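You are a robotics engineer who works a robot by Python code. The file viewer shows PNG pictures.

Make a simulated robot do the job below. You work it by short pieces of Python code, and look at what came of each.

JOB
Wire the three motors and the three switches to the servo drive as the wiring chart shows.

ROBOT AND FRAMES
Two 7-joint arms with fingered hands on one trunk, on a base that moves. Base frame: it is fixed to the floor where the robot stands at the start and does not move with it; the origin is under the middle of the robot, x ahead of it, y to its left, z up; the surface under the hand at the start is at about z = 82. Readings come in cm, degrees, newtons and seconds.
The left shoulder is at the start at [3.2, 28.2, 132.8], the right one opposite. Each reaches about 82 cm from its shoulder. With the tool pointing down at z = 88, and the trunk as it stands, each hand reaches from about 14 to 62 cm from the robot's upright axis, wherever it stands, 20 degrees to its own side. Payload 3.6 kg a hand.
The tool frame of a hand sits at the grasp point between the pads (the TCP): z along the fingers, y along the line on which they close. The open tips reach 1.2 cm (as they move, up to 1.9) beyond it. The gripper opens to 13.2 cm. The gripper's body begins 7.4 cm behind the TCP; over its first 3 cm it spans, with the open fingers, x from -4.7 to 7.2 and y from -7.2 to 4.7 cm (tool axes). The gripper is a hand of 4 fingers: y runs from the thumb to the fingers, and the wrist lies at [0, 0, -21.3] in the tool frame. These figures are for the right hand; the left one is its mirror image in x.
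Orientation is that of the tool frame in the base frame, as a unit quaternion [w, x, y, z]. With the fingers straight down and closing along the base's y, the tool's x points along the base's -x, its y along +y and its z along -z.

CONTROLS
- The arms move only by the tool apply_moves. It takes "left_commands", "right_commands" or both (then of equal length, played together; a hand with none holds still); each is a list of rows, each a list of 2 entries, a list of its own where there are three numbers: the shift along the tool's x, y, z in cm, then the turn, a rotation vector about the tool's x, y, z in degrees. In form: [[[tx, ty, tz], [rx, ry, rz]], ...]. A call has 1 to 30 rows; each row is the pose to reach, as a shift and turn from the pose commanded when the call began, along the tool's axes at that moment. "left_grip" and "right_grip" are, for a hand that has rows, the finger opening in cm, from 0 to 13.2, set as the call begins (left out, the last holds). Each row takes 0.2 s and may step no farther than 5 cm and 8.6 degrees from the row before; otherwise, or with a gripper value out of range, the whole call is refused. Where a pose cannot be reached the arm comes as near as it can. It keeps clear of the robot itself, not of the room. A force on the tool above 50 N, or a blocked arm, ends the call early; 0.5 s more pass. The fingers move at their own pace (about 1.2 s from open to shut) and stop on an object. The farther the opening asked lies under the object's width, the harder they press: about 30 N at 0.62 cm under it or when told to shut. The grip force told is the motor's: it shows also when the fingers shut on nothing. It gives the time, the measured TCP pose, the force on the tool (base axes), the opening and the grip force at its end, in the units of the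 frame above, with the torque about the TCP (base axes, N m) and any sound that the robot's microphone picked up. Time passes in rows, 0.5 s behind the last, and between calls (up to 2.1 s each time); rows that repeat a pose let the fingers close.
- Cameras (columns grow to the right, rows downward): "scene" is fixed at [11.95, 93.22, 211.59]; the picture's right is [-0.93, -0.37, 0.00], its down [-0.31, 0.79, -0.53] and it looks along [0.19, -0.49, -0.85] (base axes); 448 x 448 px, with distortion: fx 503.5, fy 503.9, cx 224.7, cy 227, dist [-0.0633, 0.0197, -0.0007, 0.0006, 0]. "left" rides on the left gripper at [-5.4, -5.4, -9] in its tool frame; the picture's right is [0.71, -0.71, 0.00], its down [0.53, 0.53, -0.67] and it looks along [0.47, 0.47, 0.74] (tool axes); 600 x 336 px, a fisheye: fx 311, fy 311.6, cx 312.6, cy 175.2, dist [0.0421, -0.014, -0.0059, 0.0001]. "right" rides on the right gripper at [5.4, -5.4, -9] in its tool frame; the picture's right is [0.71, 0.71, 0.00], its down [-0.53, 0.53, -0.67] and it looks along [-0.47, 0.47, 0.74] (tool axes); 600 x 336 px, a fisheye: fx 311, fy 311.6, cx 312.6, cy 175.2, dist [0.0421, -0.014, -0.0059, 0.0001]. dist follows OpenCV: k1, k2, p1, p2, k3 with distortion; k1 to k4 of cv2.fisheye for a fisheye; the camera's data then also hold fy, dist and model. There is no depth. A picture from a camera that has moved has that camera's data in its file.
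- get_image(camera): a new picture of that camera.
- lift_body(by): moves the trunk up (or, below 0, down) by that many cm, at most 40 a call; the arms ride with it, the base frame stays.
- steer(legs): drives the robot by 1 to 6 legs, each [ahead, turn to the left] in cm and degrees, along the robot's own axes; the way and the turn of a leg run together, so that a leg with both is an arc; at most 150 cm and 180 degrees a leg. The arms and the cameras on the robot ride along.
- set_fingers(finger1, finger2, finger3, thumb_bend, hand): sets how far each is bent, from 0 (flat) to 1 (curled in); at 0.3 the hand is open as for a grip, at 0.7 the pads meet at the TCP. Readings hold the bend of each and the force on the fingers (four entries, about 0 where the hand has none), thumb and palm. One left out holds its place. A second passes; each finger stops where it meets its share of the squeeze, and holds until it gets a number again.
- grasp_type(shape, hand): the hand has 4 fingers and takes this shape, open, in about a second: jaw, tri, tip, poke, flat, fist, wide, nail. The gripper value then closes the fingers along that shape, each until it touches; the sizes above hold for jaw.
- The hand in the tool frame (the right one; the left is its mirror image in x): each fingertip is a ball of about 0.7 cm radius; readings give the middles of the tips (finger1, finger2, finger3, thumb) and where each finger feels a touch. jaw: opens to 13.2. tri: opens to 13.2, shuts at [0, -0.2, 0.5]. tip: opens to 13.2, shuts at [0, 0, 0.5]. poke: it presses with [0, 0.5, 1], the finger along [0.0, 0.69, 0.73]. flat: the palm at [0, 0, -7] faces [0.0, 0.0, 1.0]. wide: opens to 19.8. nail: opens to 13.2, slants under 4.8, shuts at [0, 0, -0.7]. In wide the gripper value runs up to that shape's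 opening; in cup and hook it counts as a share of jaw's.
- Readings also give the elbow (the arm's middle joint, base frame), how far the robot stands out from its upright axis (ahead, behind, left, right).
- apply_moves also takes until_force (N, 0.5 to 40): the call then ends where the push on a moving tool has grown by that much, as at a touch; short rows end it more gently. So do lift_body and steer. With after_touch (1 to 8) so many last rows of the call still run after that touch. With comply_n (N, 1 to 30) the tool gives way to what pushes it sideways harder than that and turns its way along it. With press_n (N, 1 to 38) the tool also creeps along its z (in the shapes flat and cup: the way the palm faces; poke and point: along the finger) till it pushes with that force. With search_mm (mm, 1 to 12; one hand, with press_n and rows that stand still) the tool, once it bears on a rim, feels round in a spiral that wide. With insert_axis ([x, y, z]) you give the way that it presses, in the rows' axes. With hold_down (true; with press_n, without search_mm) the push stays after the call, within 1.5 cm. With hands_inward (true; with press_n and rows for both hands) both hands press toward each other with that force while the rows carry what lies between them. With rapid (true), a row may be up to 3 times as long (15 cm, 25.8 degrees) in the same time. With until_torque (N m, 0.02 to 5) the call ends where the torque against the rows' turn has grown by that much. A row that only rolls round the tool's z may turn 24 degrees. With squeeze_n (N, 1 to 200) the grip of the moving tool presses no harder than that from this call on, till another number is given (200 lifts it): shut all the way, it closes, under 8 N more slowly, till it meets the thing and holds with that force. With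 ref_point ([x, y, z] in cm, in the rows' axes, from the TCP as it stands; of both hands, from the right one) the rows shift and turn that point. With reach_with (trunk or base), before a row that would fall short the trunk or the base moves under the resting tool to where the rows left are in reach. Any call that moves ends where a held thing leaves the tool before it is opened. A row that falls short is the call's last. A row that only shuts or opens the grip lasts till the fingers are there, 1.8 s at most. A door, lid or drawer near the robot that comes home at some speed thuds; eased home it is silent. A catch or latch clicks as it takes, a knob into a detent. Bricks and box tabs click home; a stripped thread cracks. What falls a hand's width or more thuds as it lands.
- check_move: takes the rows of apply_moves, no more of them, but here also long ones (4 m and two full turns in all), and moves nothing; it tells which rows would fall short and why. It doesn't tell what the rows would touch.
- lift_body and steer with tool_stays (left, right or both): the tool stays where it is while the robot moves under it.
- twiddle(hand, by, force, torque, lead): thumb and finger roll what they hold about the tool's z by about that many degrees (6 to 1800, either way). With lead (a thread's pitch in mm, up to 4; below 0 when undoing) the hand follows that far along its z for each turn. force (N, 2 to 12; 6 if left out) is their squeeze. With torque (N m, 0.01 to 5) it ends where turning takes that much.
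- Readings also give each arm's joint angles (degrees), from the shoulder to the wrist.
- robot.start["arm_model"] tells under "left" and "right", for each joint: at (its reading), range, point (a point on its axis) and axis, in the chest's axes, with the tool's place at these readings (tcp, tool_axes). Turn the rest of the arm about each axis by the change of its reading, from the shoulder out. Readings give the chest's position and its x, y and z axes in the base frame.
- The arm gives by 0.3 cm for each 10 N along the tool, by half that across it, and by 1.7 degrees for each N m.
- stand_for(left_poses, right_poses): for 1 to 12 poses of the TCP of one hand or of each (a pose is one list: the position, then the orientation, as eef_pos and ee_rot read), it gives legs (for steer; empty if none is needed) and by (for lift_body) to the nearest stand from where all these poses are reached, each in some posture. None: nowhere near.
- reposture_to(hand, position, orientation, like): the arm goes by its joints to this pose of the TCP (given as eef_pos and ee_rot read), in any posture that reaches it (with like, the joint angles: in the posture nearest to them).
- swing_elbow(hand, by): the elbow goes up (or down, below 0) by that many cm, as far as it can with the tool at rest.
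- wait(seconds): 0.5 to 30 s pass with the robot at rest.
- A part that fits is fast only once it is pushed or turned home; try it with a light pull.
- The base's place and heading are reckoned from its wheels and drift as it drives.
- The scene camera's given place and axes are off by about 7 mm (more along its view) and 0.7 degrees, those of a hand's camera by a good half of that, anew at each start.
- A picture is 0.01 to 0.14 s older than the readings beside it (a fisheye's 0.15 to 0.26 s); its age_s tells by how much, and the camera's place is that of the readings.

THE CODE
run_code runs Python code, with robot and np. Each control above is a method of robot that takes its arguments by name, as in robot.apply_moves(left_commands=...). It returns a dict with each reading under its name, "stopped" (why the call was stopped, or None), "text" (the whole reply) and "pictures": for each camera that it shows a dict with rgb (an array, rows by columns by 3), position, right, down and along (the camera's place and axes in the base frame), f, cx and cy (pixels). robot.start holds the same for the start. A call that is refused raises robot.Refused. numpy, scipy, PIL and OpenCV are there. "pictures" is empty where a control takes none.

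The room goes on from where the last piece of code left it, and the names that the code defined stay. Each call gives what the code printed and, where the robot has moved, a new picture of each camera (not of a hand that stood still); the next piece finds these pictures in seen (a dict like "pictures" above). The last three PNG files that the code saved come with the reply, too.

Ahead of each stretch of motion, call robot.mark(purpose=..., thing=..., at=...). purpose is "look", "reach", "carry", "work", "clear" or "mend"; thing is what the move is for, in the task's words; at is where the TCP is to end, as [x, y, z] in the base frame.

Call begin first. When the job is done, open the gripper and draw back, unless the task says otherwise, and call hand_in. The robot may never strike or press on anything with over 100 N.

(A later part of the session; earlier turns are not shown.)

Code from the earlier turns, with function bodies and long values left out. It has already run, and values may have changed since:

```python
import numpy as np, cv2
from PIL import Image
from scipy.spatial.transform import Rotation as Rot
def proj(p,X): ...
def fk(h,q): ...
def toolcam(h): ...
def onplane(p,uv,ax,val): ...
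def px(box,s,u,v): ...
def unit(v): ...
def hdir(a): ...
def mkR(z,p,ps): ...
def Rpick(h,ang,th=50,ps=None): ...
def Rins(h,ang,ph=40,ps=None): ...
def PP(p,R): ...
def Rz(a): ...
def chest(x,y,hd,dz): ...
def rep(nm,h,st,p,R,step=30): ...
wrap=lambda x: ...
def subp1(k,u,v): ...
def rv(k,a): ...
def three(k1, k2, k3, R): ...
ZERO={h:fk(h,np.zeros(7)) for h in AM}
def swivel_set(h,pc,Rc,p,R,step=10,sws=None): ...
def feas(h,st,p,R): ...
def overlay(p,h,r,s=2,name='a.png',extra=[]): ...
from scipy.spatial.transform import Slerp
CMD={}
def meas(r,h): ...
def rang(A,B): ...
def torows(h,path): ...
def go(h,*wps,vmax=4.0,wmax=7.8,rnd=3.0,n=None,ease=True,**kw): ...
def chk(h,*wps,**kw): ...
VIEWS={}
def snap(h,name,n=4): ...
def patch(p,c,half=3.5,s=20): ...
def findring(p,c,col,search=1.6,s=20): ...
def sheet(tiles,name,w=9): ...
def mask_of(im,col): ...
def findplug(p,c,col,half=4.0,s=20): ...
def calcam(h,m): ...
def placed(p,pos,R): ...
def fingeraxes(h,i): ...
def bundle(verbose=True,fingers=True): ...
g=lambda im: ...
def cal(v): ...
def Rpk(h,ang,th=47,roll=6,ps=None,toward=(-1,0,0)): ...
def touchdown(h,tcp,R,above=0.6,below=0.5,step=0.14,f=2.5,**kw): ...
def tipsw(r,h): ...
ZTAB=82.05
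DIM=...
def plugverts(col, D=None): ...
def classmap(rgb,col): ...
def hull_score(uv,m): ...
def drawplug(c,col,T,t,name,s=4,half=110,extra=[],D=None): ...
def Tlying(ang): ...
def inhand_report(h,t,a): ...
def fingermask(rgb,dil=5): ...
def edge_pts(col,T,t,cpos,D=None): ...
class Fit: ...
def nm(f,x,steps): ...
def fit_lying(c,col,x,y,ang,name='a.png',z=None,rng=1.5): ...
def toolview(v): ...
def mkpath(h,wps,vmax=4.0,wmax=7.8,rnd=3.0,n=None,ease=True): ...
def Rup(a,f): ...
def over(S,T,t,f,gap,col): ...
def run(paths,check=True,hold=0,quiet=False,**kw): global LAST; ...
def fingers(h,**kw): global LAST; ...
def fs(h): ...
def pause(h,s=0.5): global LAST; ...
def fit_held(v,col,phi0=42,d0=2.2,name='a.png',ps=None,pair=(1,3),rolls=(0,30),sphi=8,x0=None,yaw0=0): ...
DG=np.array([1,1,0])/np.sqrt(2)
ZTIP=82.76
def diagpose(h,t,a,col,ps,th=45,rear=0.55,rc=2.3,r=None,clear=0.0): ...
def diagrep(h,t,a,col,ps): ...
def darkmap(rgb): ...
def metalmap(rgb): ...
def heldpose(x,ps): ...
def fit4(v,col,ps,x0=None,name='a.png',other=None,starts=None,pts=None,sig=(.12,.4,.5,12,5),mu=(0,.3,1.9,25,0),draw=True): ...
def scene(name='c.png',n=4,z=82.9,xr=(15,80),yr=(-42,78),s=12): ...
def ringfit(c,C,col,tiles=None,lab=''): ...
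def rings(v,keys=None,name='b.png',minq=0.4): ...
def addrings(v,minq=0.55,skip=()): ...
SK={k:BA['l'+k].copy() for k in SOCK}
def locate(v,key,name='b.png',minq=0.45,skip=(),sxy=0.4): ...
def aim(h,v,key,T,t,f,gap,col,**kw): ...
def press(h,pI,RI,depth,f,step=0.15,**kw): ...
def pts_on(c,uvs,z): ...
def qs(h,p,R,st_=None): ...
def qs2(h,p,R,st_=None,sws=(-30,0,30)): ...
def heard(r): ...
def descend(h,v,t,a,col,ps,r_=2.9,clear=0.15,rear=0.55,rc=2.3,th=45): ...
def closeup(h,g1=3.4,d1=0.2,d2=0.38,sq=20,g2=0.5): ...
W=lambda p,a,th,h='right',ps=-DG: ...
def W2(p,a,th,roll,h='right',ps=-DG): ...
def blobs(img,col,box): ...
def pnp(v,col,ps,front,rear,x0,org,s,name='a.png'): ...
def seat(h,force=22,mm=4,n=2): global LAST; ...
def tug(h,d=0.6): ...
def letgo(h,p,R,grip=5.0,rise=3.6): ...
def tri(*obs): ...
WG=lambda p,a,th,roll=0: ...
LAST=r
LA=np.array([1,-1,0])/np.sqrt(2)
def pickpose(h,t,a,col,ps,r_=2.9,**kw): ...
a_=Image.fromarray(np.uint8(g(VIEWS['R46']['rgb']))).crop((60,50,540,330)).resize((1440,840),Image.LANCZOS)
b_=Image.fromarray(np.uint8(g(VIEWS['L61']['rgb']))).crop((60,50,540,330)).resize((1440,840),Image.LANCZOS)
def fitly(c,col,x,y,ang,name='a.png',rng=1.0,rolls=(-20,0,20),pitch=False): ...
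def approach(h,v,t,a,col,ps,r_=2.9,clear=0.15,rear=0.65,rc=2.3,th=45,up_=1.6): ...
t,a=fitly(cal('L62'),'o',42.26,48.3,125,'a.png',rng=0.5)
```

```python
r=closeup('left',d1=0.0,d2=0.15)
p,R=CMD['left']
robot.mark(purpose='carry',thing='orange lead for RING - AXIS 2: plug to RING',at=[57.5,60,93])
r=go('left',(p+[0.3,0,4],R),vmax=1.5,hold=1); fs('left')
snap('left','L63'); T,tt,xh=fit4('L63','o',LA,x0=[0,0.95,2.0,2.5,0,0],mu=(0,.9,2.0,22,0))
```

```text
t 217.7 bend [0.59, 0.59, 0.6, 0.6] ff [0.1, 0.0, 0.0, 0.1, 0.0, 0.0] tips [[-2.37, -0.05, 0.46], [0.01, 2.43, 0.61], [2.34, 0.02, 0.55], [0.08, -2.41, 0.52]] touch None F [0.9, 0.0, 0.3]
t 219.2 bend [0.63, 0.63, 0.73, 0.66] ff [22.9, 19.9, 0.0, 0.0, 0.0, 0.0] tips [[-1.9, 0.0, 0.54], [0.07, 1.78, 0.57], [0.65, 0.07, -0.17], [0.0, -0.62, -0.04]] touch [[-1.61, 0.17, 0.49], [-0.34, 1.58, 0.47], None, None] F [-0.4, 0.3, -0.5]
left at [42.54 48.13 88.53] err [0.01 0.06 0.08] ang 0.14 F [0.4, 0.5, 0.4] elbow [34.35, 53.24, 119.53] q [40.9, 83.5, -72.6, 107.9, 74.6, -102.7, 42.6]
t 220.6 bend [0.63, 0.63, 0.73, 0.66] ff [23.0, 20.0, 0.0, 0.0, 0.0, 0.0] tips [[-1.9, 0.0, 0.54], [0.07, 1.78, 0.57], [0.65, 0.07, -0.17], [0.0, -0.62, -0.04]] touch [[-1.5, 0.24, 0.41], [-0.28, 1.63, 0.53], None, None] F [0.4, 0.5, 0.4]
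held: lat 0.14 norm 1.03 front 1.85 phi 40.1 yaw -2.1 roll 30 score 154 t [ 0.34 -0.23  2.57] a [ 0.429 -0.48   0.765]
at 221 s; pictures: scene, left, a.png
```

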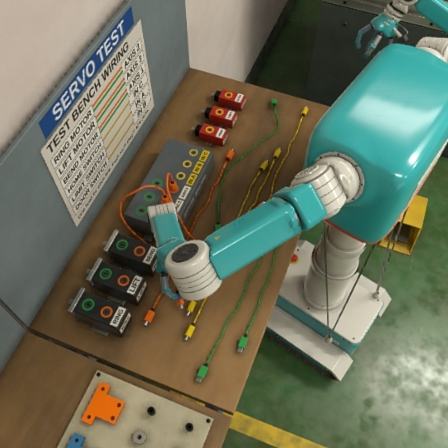

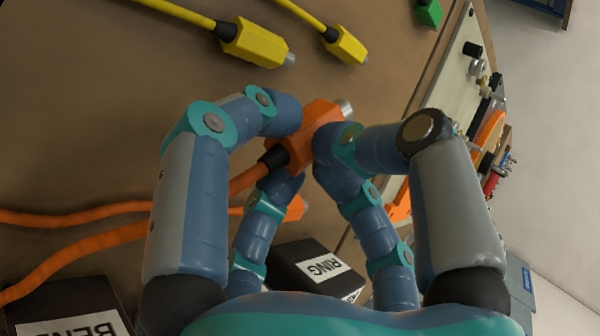

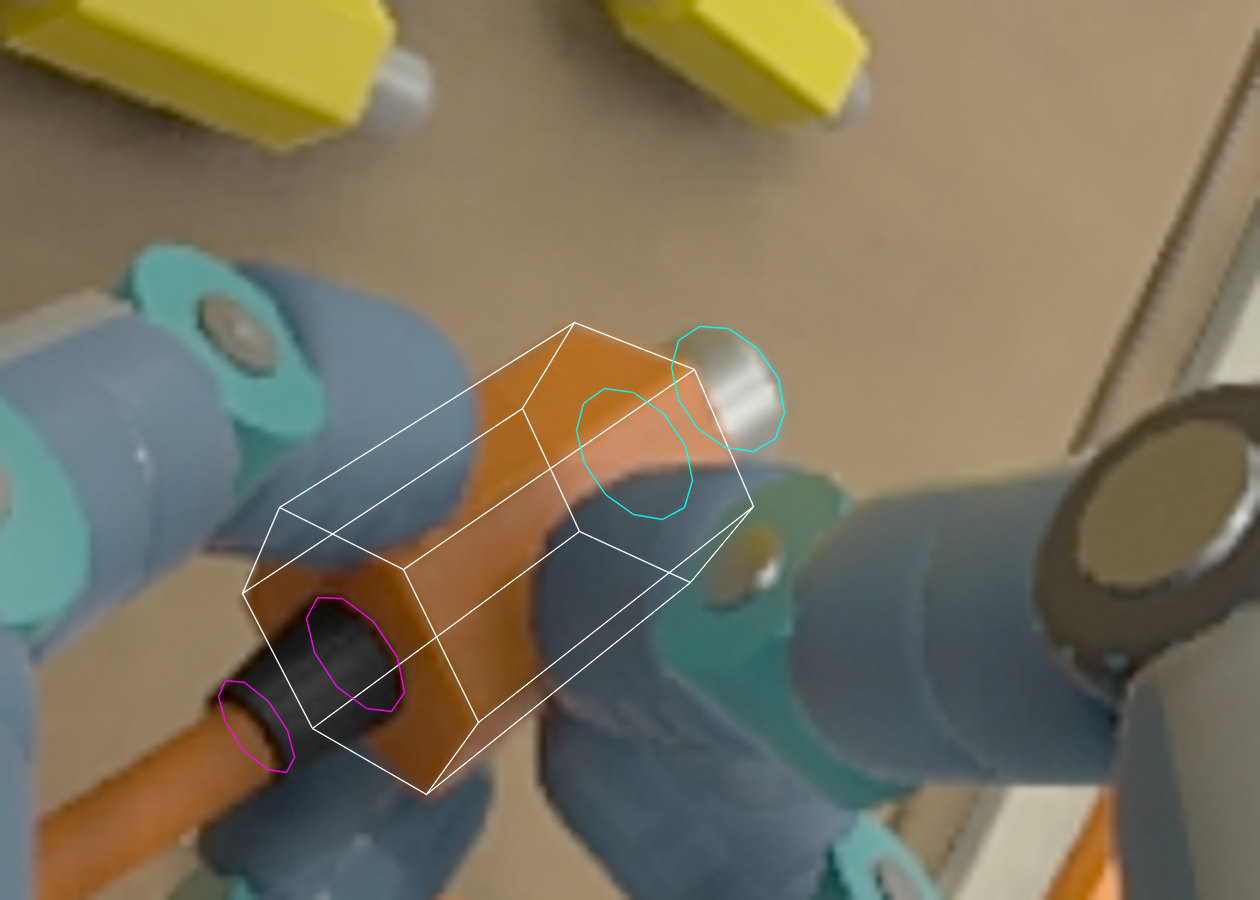

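```python
def slerpR(Ra,Rb,s): return Slerp([0,1],Rot.from_matrix([Ra,Rb]))(s).as_matrix()
OFF=np.array([-0.2,0.2,-0.1])
fI=-48
pE,RE=over(SK['oR']+OFF,T,tt,fI,2.0,'o'); p,R=CMD['left']; print(pE,qs2('left',pE,RE))
wps=[(np.array([46,52,100.]),slerpR(R,RE,0.4)),(np.array([54,59,101.]),slerpR(R,RE,0.88)),(pE,RE)]
chk('left',*wps)
r=go('left',*wps,vmax=3.0,wmax=6,hold=1); fs('left'); heard(r)
snap('left','L64'); T,tt,xh=fit4('L64','o',LA,x0=xh,mu=(0,.9,2.0,30,0))
p,R,S_=aim('left','L64','oR',T,tt,fI,0.4,'o')
```

```text
[56.81029284 60.58710145 94.2193829 ] d54 -30:[-9, 65, 31, 62, 97, -84, -32] 0:[-19, 79, 12, 62, 124, -69, -38] 30:[-18, 93, -15, 62, 155, -59, -52]
15 left hand would fall short: row 11, 12, 13, 14, 15 (row 11: joint 5 at its end (1 is at the shoulder); short by 0.5 cm and 1.0 degrees; another posture of the arm reaches the last pose; with reach_with the robot looks for a place from which the rows are in reach)
left fingertips at the last pose, as now bent (base frame): [[56.7, 58.7, 94.7], [58.7, 60.4, 94.7], [56.9, 61.2, 94.1], [56.3, 60.6, 94.0]]
NOT RUN: left hand would fall short: row 15, 16, 17, 18, 19 (row 15: joint 5 at its end (1 is at the shoulder); short by 1.4 cm and 2.0 degrees; another posture of the arm reaches the last pose; with reach_with the robot looks for a place from which the rows are in reach)
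left fingertips at the last pose, as now bent (base frame): [[56.7, 58.7, 94.7], [58.7, 60.4, 94.7], [56.9, 61.2, 94.1], [56.3, 60.6, 94.0]]
Traceback (most recent call last):
  File "code113", line 7, in <module>
    r=go('left',*wps,vmax=3.0,wmax=6,hold=1); fs('left'); heard(r)
  File "code16", line 52, in go
    return run({h:mkpath(h,wps,vmax,wmax,rnd,n,ease)},**kw)
  File "code35", line 10, in run
    if 'fall short' in c['text']: print('NOT RUN:',c['text']); raise RuntimeError('short')
                                                               ^^^^^^^^^^^^^^^^^^^^^^^^^^^
RuntimeError: short
at 221 s; pictures: scene
```

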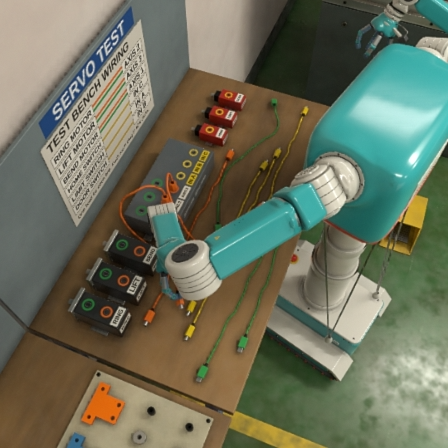

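```python
p,R=CMD['left']
for fI in (-40,-32,-25):
    pE,RE=over(SK['oR']+OFF,T,tt,fI,2.0,'o'); print(fI,pE.round(1),qs2('left',pE,RE,sws=(0,20,40)))
    wps=[(np.array([46,52,100.]),slerpR(R,RE,0.4)),(np.array([54,59,101.]),slerpR(R,RE,0.88)),(pE,RE),(pE-[0,0,3.5],RE)]
    chk('left',*wps)
```

```text
-40 [56.7 60.4 94.2] d52 0:[-27, 77, 19, 70, 121, -62, -28] 20:[-33, 88, 8, 70, 142, -53, -37] 40:[-33, 99, -8, 70, 167, -47, -51]!
16 left hand would fall short: row 12, 13, 14, 15, 16 (row 12: joint 3, 5 at its end (1 is at the shoulder); short by 2.4 cm and 3.0 degrees; another posture of the arm reaches the last pose; with reach_with the robot looks for a place from which the rows are in reach)
left fingertips at the last pose, as now bent (base frame): [[56.9, 58.5, 91.2], [58.6, 60.5, 91.2], [56.7, 61.1, 90.6], [56.2, 60.4, 90.5]]
-32 [56.6 60.3 94.2] d50 0:[-33, 75, 24, 78, 116, -55, -16] 20:[-43, 87, 17, 78, 137, -44, -26] 40:[-55, 98, 13, 78, 166, -38, -44]!
16 left hand would fall short: row 12, 13, 14, 15, 16 (row 12: joint 3, 5 at its end (1 is at the shoulder); short by 1.3 cm and 2.0 degrees; another posture of the arm reaches the last pose; with reach_with the robot looks for a place from which the rows are in reach)
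left fingertips at the last pose, as now bent (base frame): [[57.0, 58.4, 91.1], [58.5, 60.6, 91.2], [56.6, 60.9, 90.6], [56.1, 60.1, 90.5]]
-25 [56.5 60.1 94.2] d49 0:[-37, 74, 27, 84, 109, -50, -5] 20:[-49, 86, 22, 84, 131, -38, -15] 40:[-68, 98, 26, 84, 163, -30, -36]!
16 left hand would fall short: row 12, 13, 14, 15, 16 (row 12: joint 3, 5 at its end (1 is at the shoulder); short by 0.4 cm and 0.0 degrees; another posture of the arm reaches the last pose; with reach_with the robot looks for a place from which the rows are in reach)
left fingertips at the last pose, as now bent (base frame): [[57.2, 58.3, 91.2], [58.3, 60.6, 91.2], [56.4, 60.7, 90.6], [56.1, 59.9, 90.5]]
at 221 s; pictures: scene
```

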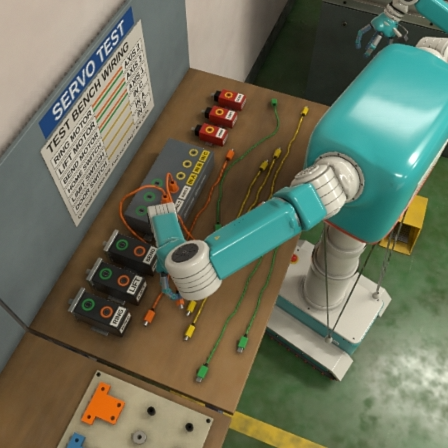

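```python
def ok(h,*wps,**kw):
    path=mkpath(h,wps,**kw); path=path[::int(np.ceil(len(path)/29))]+[path[-1]]
    tx=robot.check_move(**{h+'_commands':torows(h,path)})['text'].split('\n')[0]; return tx[:130]
def fk(h,q,st_=None):
    t0,R0_,P0,A0=ZERO[h]; M=np.eye(3); o=np.zeros(3); pts=[]
    for i in range(7):
        pts.append(M@P0[i]+o); Ri=rv(unit(A0[i]),q[i]); o=o+M@(P0[i]-Ri@P0[i]); M=M@Ri
    pc=np.array(LAST['chest position']); Rc=np.array(LAST['chest axes']).T
    return pc+Rc@(M@t0+o),Rc@M@R0_,pc+Rc@pts[3]
print(fk('left',LAST['left_joint angles'])[0],CMD['left'][0])
fI=-42; pE,RE=over(SK['oR']+OFF,T,tt,fI,2.0,'o')
for nm_,wps in {'low':[(np.array([44,54,92.]),slerpR(R,RE,0.45)),(np.array([48,59,95.]),slerpR(R,RE,0.85)),(np.array([54,60,97.]),RE)],
 'far':[(np.array([50,52,97.]),slerpR(R,RE,0.2)),(np.array([58,58,98.]),slerpR(R,RE,0.6))],
 'left':[(np.array([45,58,93.]),slerpR(R,RE,0.35)),(np.array([50,63,96.]),slerpR(R,RE,0.7))],
 'near':[(np.array([40,50,94.]),slerpR(R,RE,0.55)),(np.array([44,55,97.]),RE)]}.items():
    print(nm_,ok('left',*wps,(pE,RE),(pE-[0,0,3.5],RE),vmax=3,wmax=6))
```

```text
[42.413146   48.16951305 88.58929476] [42.53399623 48.08490429 88.47438417]
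low left hand would fall short: row 15, 16, 17, 18, 19, 20 (row 15: joint 3, 5 at its end (1 is at the shoulder); short by 2.0 cm and 
far every row is in reach
left left hand would fall short: row 14, 15, 16, 17, 18, 19 (row 14: joint 5 at its end (1 is at the shoulder); short by 1.7 cm and 6.0
near left hand would fall short: row 18, 19, 20, 21, 22, 23, 24 (row 18: joint 3, 5 at its end (1 is at the shoulder); short by 0.8 cm
at 221 s; pictures: scene
```

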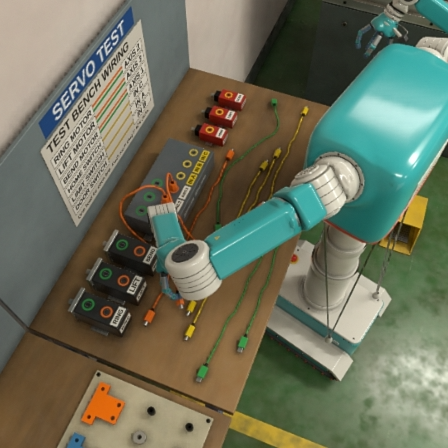

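```python
wps=[(np.array([50,52,97.5]),slerpR(R,RE,0.2)),(np.array([58,58,99.]),slerpR(R,RE,0.6)),(pE,RE)]
r=go('left',*wps,vmax=3.0,wmax=6,hold=1); fs('left'); heard(r)
snap('left','L64'); T,tt,xh=fit4('L64','o',LA,x0=xh,mu=(0,.9,2.0,30,0))
p,R,S_=aim('left','L64','oR',T,tt,fI,0.4,'o')
```

```text
left at [56.88 60.47 94.24] err [ 0.16 -0.01  0.02] ang 0.40 F [0.3, 0.0, -0.8] elbow [23.62, 57.97, 123.85] q [-16.5, 97.3, -20.6, 65.9, 162.3, -50.7, -49.2]
t 225.3 bend [0.63, 0.64, 0.73, 0.66] ff [23.1, 21.5, 0.1, 0.0, 0.1, 0.1] tips [[-1.9, 0.0, 0.54], [0.07, 1.78, 0.57], [0.65, 0.07, -0.17], [0.0, -0.62, -0.04]] touch [[-1.57, 0.14, 0.5], [-0.35, 1.48, 0.52], None, None] F [0.3, 0.0, -0.8]
held: lat 0.15 norm 1.10 front 1.98 phi 38.3 yaw -2.4 roll 28 score 159 t [ 0.31 -0.21  2.73] a [ 0.408 -0.467  0.785]
gL off [ 0.07 -0.13  0.  ] r 1.652 1.121 q 0.58
oR off [-0.01 -0.15  0.  ] r 1.542 1.032 q 0.97
shift [ 0.02 -0.15 -0.04] cost 0.3
tip - socket [0.06 0.24 1.86] tilt 1.6 [ 1.2 -1.1]
at 225 s; pictures: scene, left, a.png, b.png
```

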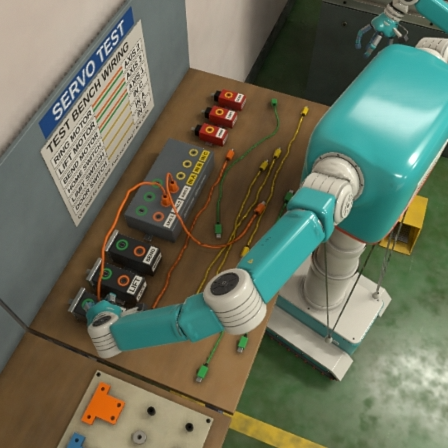

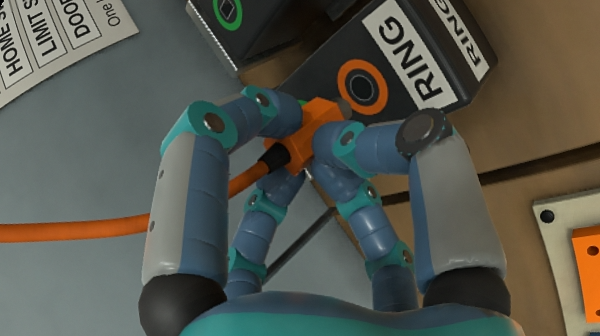

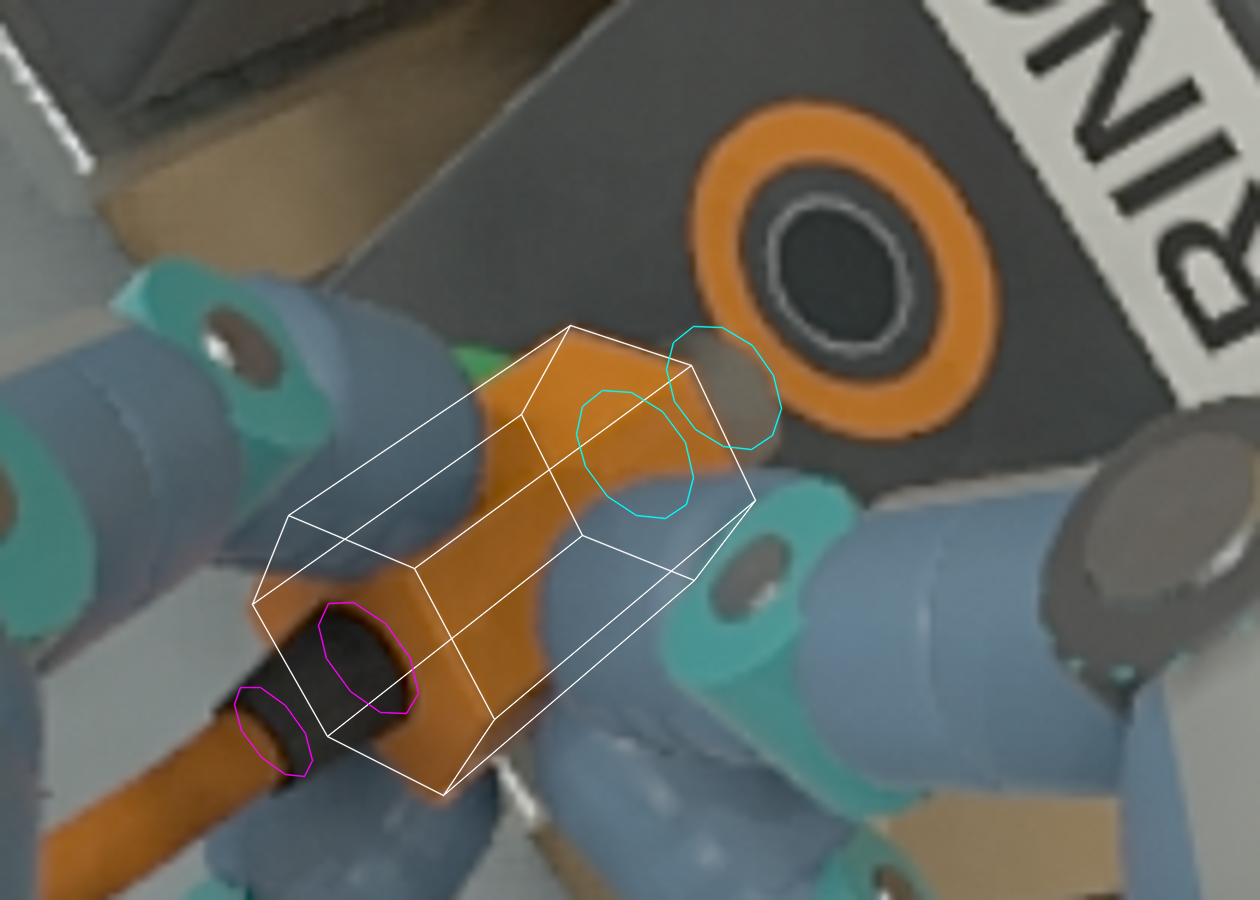

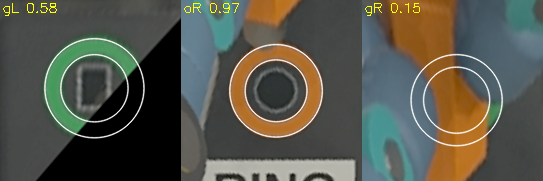

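```python
def nearer(v,T,t,d):
    c=toolview(v); u=unit(t-1.0*T[:,2]-c['position']); return t-d*u
tm=nearer('L64',T,tt,0.18)
pI,RI=over(S_,T,tm,fI,0.25,'o')
robot.mark(purpose='work',thing='orange plug into RING',at=(pI-[0,0,1.45]).round(1).tolist())
r=go('left',(pI+[0,0,0.5],RI),(pI,RI),vmax=0.8,wmax=3,rnd=0.3)
r=seat('left')
```

```text
left at [56.97 60.26 92.53] err [ 0.05  0.08 -0.02] ang 0.21 F [-0.1, 0.2, -0.7] elbow [23.19, 58.55, 121.45] q [-16.0, 92.3, -15.1, 65.3, 150.8, -51.3, -43.9]
[56.71 60.28 91.02] moved [-0.23  0.07 -1.52] stopped stopped in row 2 (left hand): it sank and bears again, or is held from two sides; the commanded pose is now the measured one
t 232.5 bend [0.63, 0.64, 0.73, 0.66] ff [24.7, 19.2, 0.0, 0.0, 0.0, 0.0] tips [[-1.9, 0.0, 0.54], [-0.02, 1.73, 0.47], [0.65, 0.07, -0.17], [0.0, -0.62, -0.04]] touch [[-1.75, 0.2, 0.5], [-0.29, 1.55, 0.35], None, None] F [-4.7, -0.8, 6.2]
HEARD heard: snap
at 233 s; pictures: scene, left
```

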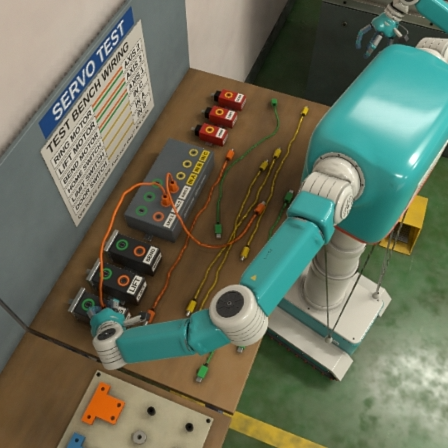

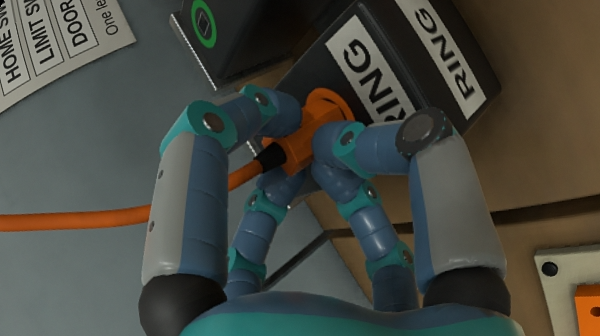

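```python
def letgo(h,p,R,grip=4.0,back=2.5,rise=3.0):
    z=R[:,2]; fd=unit(np.array([z[0],z[1],0]))
    r=run({h:[(p+[0,0,0.15],R),(p+[0,0,0.45],R),(p+[0,0,0.8]-0.3*fd,R)]},**{h+'_grip':grip},quiet=True); fs(h)
    return (p+[0,0,0.8+rise]-back*fd,R)
p,R=tug('left',0.7)
robot.mark(purpose='clear',thing='orange plug in RING',at=[50,60,102])
w=letgo('left',p,R)
r=go('left',w,(np.array([49,60,101.]),R),vmax=3); fs('left'); heard(r)
snap('left','L65',2); c=scene('c.png')
```

```text
tug: rose -0.03 F [-2.0, -0.5, -6.2] ff [25.4, 21.6, 0.0, 0.0, 0.1, 0.0]
t 234.5 bend [0.57, 0.58, 0.63, 0.6] ff [0.0, 0.0, 0.0, 0.0, 0.1, 0.0] tips [[-2.86, -0.01, 0.43], [-0.02, 2.58, 0.48], [1.97, 0.02, 0.28], [-0.02, -2.13, 0.45]] touch None F [0.8, 0.5, -1.0]
left at [ 49.27  59.87 101.  ] err [ 0.27 -0.13  0.  ] ang 0.34 F [0.4, 0.0, 0.1] elbow [11.87, 59.22, 119.82] q [-48.7, 75.2, 40.6, 81.4, 128.8, -64.6, -30.2]
t 236.9 bend [0.57, 0.58, 0.58, 0.57] ff [0.0, 0.0, 0.1, 0.0, 0.1, 0.0] tips [[-2.71, -0.03, 0.64], [0.09, 2.69, 0.42], [2.62, -0.01, 0.49], [0.06, -2.61, 0.54]] touch None F [0.4, 0.0, 0.1]
at 237 s; pictures: scene, left, c.png
```

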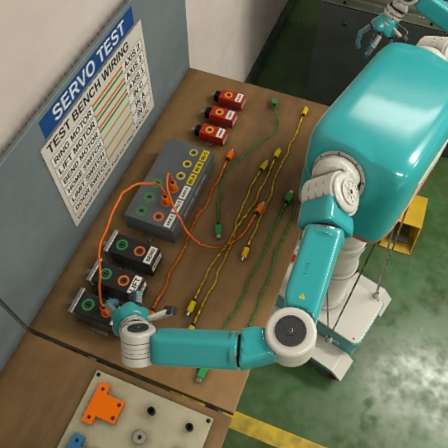

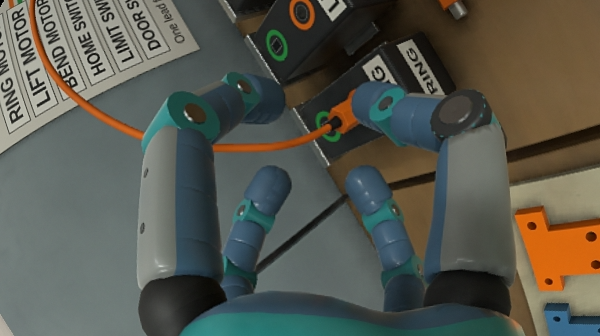

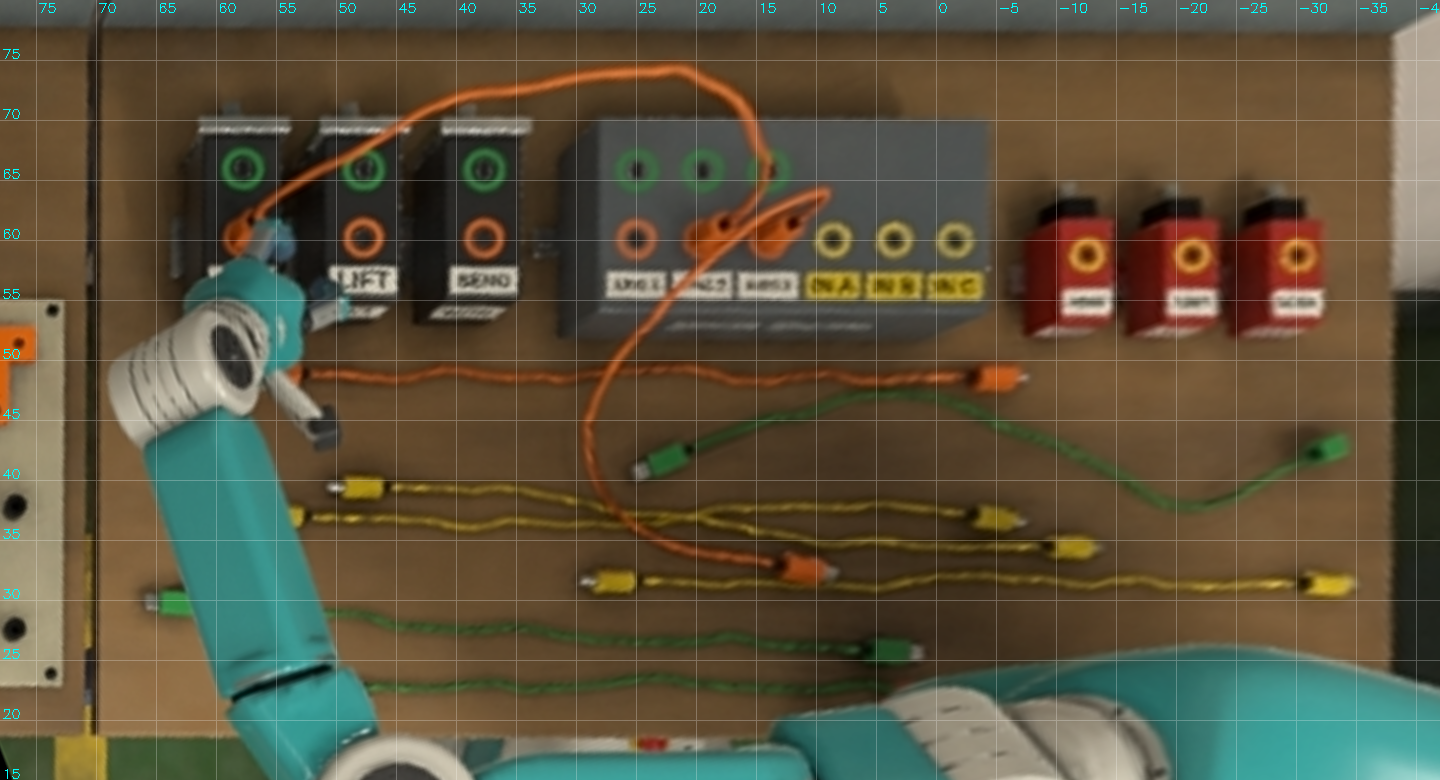

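```python
print(LAST['right_joint angles'])
tY=np.array([31.3,-32.8,82.8])+1.5*hdir(-90)
for nm_,ps in (('DG',DG),('-DG',-DG)):
    tcp,Rd=diagpose('right',tY,-90,'y',ps,r=2.65,clear=0.1,rc=2.0); print(nm_,'pick',tcp.round(1),qs2('right',tcp,Rd,sws=(0,30,60)))
    T0,t0=heldpose([0,0.85,1.9,3.0,0,0],ps)
    for f in (80,60,40,10):
        p,R=over(SK['HOME'],T0,t0,f,0.4,'y'); print('  f',f,qs2('right',p,R))
    hov=tcp-5.5*Rd[:,2]+[0,0,1.3]
    print(ok('right',(np.array([30,-36,99.]),slerpR(CMD['right'][1],Rd,0.7)),(hov,Rd),(tcp,Rd)))
    p,R=over(SK['HOME'],T0,t0,55,0.4,'y')
    print(ok('right',(np.array([30,-36,99.]),slerpR(CMD['right'][1],Rd,0.7)),(hov,Rd),(tcp,Rd),(np.array([38,-28,100.]),slerpR(Rd,R,0.4)),(p+[-3,-2,7],R),(p,R)))
```

```text
[-27.7, 61.4, 39.5, 129.6, 95.2, -93.8, 2.8]
DG pick [ 31.3 -32.4  84.5] d38 0:[62, 34, -93, 112, 52, -118, -144]! 30:[86, 28, -117, 112, 72, -95, -132] 60:[105, 13, -136, 112, 87, -70, -127]
  f 80 d56 -30:[65, 13, -51, 54, 81, -73, 171]! 0:[77, 19, -78, 54, 108, -59, 170]! 30:[90, 19, -105, 54, 141, -47, 160]
  f 60 d53 -30:[60, 18, -52, 69, 69, -67, -159] 0:[75, 24, -79, 69, 91, -50, -155] 30:[91, 24, -106, 69, 122, -33, -163]
  f 40 d50 -30:[58, 18, -54, 79, 54, -67, -129] 0:[75, 25, -80, 79, 71, -50, -118] 30:[93, 24, -106, 79, 90, -30, -113]
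  f 10 d49 -30:[59, 14, -58, 82, 36, -76, -89] 0:[77, 20, -82, 82, 53, -62, -74] 30:[95, 19, -106, 82, 67, -44, -61]
right hand would fall short: row 5, 6, 7, 8, 9, 10, 11, 12, 13, 14, 15, 16, 17, 18, 19, 20, 21, 22, 23 (row 5: joint 4 at its end 
right hand would fall short: row 3, 4, 5, 6, 7, 8, 9, 10, 11, 12, 13, 14, 15, 16, 17, 18 (row 3: joint 4 at its end (1 is at the s
-DG pick [ 31.3 -32.4  84.5] d38 0:[62, 34, -93, 112, 52, -118, 36]! 30:[86, 28, -117, 112, 72, -95, 48] 60:[105, 13, -136, 112, 87, -70, 53]
  f 80 d56 -30:[65, 13, -51, 54, 81, -73, -9] 0:[77, 19, -78, 54, 108, -59, -10] 30:[90, 19, -105, 54, 141, -47, -20]
  f 60 d53 -30:[60, 18, -52, 69, 69, -67, 21] 0:[75, 24, -79, 69, 91, -50, 25] 30:[91, 24, -106, 69, 122, -33, 17]
  f 40 d50 -30:[58, 18, -54, 79, 54, -67, 51] 0:[75, 25, -80, 79, 71, -50, 62] 30:[93, 24, -106, 79, 90, -30, 67]
  f 10 d49 -30:[59, 14, -58, 82, 36, -76, 91] 0:[77, 20, -82, 82, 53, -62, 106] 30:[95, 19, -106, 82, 67, -44, 119]
every row is in reach
every row is in reach
at 237 s; pictures: scene
```

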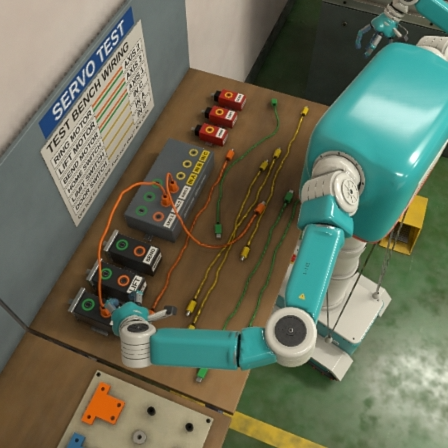

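```python
robot.mark(purpose='reach',thing='yellow lead for HOME - IN C',at=tcp.round(1).tolist())
r=go('right',(np.array([30,-36,99.]),slerpR(CMD['right'][1],Rd,0.7)),(hov,Rd),right_grip=4.0,hold=1); fs('right')
snap('right','R66'); t,a=fitly(cal('R66'),'y',31.3,-32.8,-90,'a.png',rolls=(0,))
```

```text
right at [ 31.31 -28.62  89.37] err [ 0.01 -0.15 -0.36] ang 0.37 F [-0.4, -0.1, 0.2] elbow [30.27, -39.32, 117.64] q [78.8, 28.0, -102.7, 115.7, 70.5, -110.8, 49.2]
t 240.1 bend [0.58, 0.58, 0.58, 0.58] ff [0.0, 0.0, 0.0, 0.1, 0.1, 0.1] tips [[2.72, -0.03, 0.45], [0.03, 2.64, 0.52], [-2.65, 0.06, 0.46], [-0.02, -2.65, 0.5]] touch None F [-0.4, -0.1, 0.2]
plug centre [ 31.89 -32.15] z 82.84 ang -91.6 roll -9  score 124
at 240 s; pictures: scene, right, a.png
```

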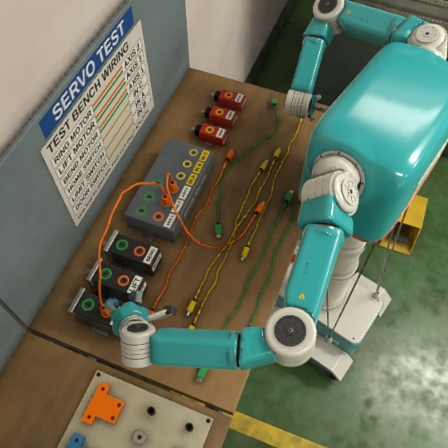

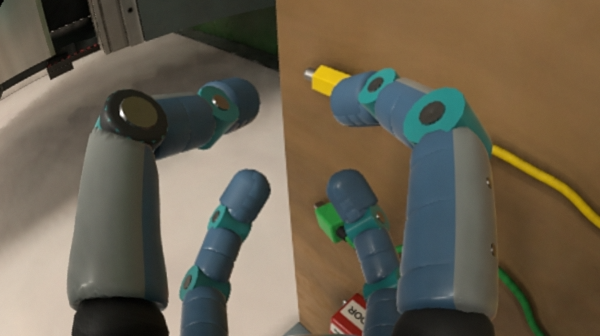

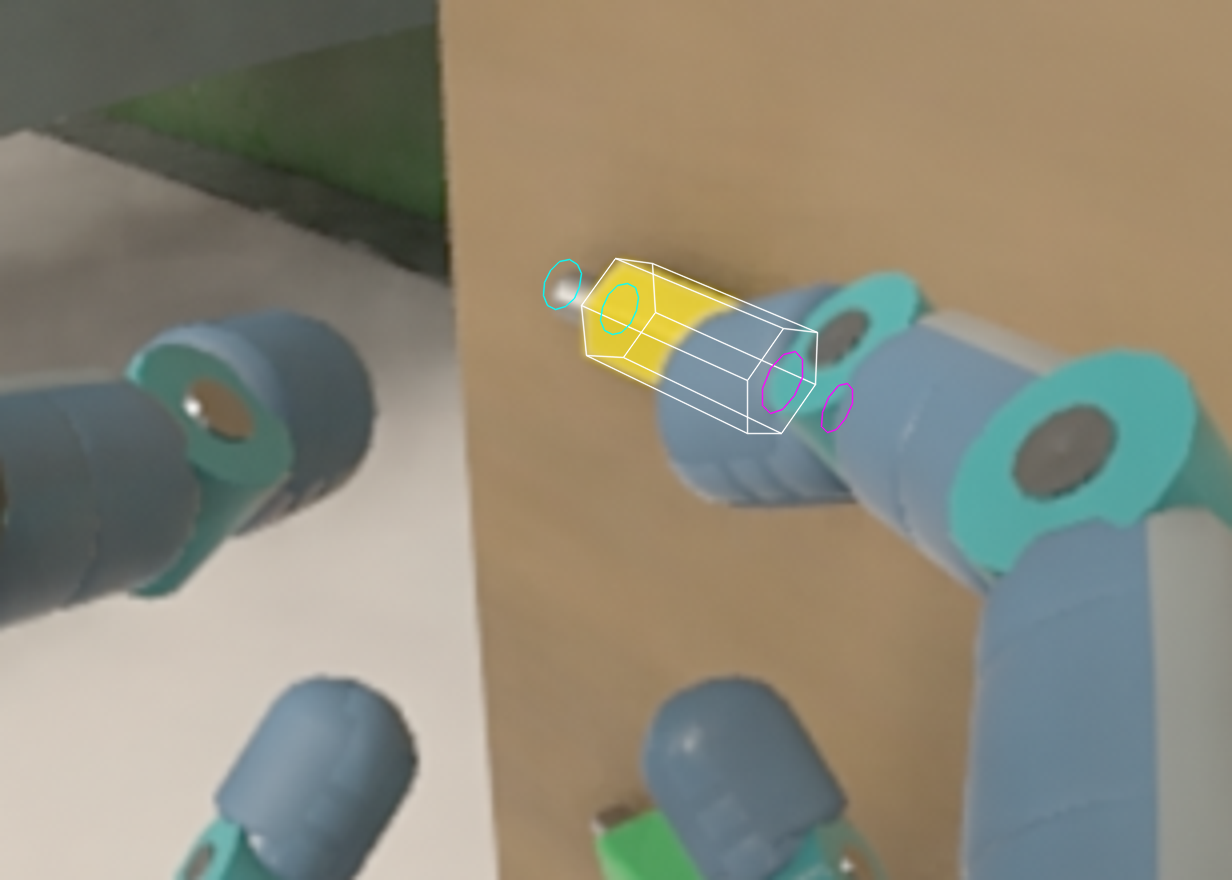

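```python
def pre(h,v,t,a,col,ps,r_=2.9,clear=0.15,rear=0.65,rc=2.3,th=45,up_=1.5):
    off=CMD[h][0]-VIEWS[v]['pose'][0]; off[2]=0
    tcp,R=diagpose(h,t+off,a,col,ps,r=r_,clear=clear,rear=rear,rc=rc,th=th)
    return go(h,(tcp+[0,0,up_],R),vmax=2.2,wmax=5,hold=1)
r=pre('right','R66',t,-90.5,'y',-DG,r_=2.65,rc=2.0,up_=1.2)
snap('right','R67'); t,a=fitly(cal('R67'),'y',31.8,-32.3,-90,'a.png',rolls=(0,)); diagrep('right',t,a,'y',-DG); print(tipsw(r,'right').round(2))
```

```text
right at [ 31.93 -31.77  85.78] err [ 0.07 -0.08 -0.01] ang 0.36 F [0.3, 0.3, -0.5] elbow [30.49, -39.4, 118.64] q [81.2, 28.5, -113.0, 111.9, 68.1, -99.7, 47.9]
plug centre [ 32.02 -32.31] z 82.79 ang -90.7 roll -1  score 176
rear tips from rear end 0.32, plug left of middle by 0.09, heading off -0.4
[[ 29.99 -30.74  84.11]
 [ 33.78 -30.82  84.07]
 [ 33.84 -33.39  86.76]
 [ 30.06 -33.45  86.77]]
at 241 s; pictures: scene, right, a.png
```

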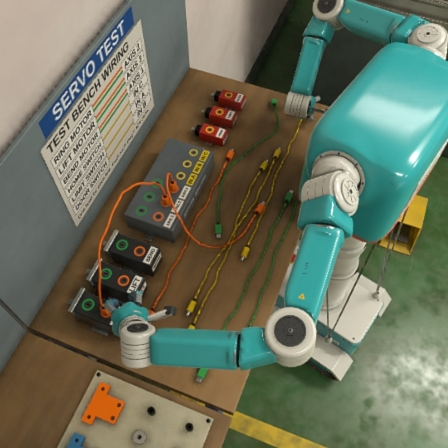

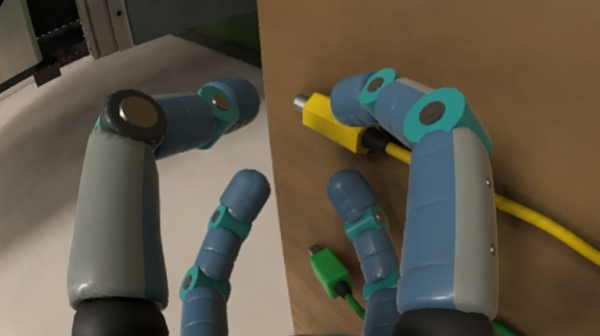

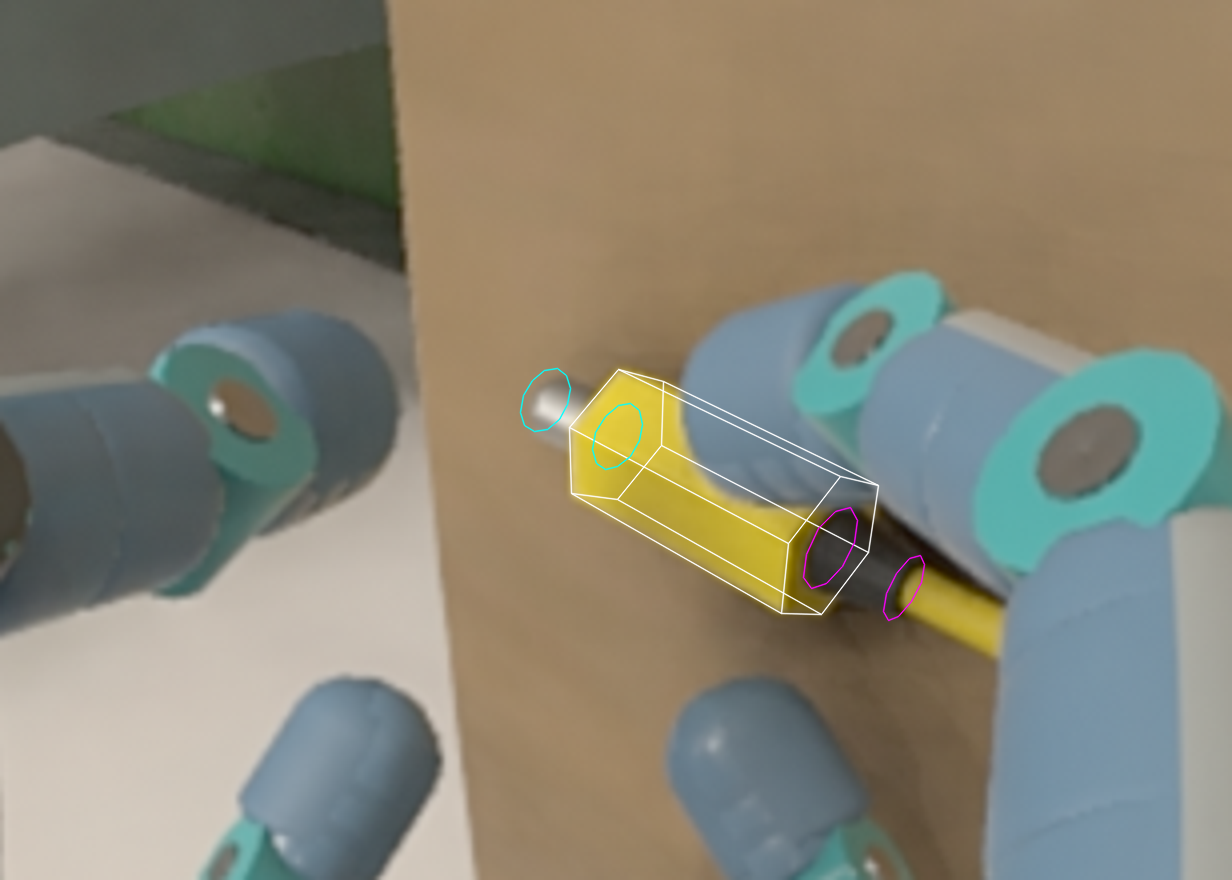

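```python
def grab(h,v,t,a,col,ps,rear=0.7,th=45,clear=0.0):
    r_,rc,g1={'o':(2.9,2.3,3.4),'y':(2.65,2.0,2.9),'g':(2.75,2.1,3.1)}[col]
    r_=np.mean([np.hypot(*x[:2]) for x in LAST[h+'_fingertips']])
    off=CMD[h][0]-VIEWS[v]['pose'][0]; off[2]=0
    tcp,R=diagpose(h,t+off,a,col,ps,r=r_,clear=clear,rear=rear,rc=rc,th=th); p0=CMD[h][0]
    mid=tcp+[0,0,min(0.8,(p0-tcp)[2]*0.6)]
    r=go(h,(mid,R),(tcp,R),vmax=0.8,wmax=4,rnd=0.3,until_force=3,quiet=True); diagrep(h,t,a,col,ps); print('tips z',tipsw(r,h)[:,2].round(2),'F',r[h+'_contact_force'],'ff',r[h+'_finger forces'],r['stopped'])
    snap(h,v+'d',2)
    dr=(r_-(g1/2+0.65))*np.sin(np.radians(th))/np.sqrt(2); ex=max(0,np.sort(tipsw(r,h)[:,2])[:2].mean()-ZTIP)
    return closeup(h,g1=g1,d1=0.5*dr+0.5*min(ex,.2),d2=dr+min(ex,.2))
r=grab('right','R67',t,a,'y',-DG)
p,R=CMD['right']
robot.mark(purpose='carry',thing='yellow lead for HOME - IN C: plug to HOME',at=[57,-11,90])
r=go('right',(p+[0.3,0,4],R),vmax=1.5,hold=1); fs('right')
snap('right','R68'); T,tt,xh=fit4('R68','y',-DG,x0=[0,0.85,1.9,3.5,0,0],mu=(0,.85,1.9,32,0))
```

```text
rear tips from rear end 0.38, plug left of middle by -0.04, heading off -0.1
tips z [82.81 82.78 85.47 85.48] F [0.8, 0.8, 1.0] ff [0.5, 0.3, 0.0, 0.0, 0.0, 0.0] None
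t 243.5 bend [0.65, 0.64, 0.72, 0.63] ff [13.1, 11.8, 0.1, 0.1, 0.0, 0.0] tips [[1.69, -0.05, 0.32], [-0.03, 1.8, 0.33], [-0.83, 0.01, -0.16], [-0.01, -1.09, -0.06]] touch [[1.36, 0.35, 0.27], [0.25, 1.54, 0.42], None, None] F [0.5, -0.1, 0.7]
t 249.6 bend [0.66, 0.65, 0.74, 0.66] ff [22.9, 19.9, 0.0, 0.0, 0.0, 0.0] tips [[1.52, -0.02, 0.42], [0.07, 1.64, 0.44], [-0.47, -0.07, -0.24], [0.06, -0.69, 0.01]] touch [[1.35, 0.16, 0.28], [0.36, 1.4, 0.41], None, None] F [0.0, 0.1, 0.5]
right at [ 32.2  -32.13  88.11] err [-0.02 -0.11 -0.01] ang 0.15 F [0.0, -0.4, -0.4] elbow [30.38, -40.34, 120.0] q [83.4, 30.8, -111.0, 114.2, 70.3, -101.2, 47.0]
t 251.6 bend [0.66, 0.65, 0.74, 0.66] ff [22.9, 19.8, 0.0, 0.1, 0.0, 0.1] tips [[1.52, -0.02, 0.42], [0.07, 1.64, 0.44], [-0.47, -0.07, -0.24], [0.06, -0.69, 0.01]] touch [[1.32, 0.24, 0.41], [0.32, 1.4, 0.34], None, None] F [0.0, -0.4, -0.4]
held: lat -0.10 norm 0.80 front 1.93 phi 35.7 yaw -2.5 roll 29 score 106 t [-0.46 -0.2   2.53] a [-0.443 -0.381  0.812]
at 254 s; pictures: scene, right, a.png
```

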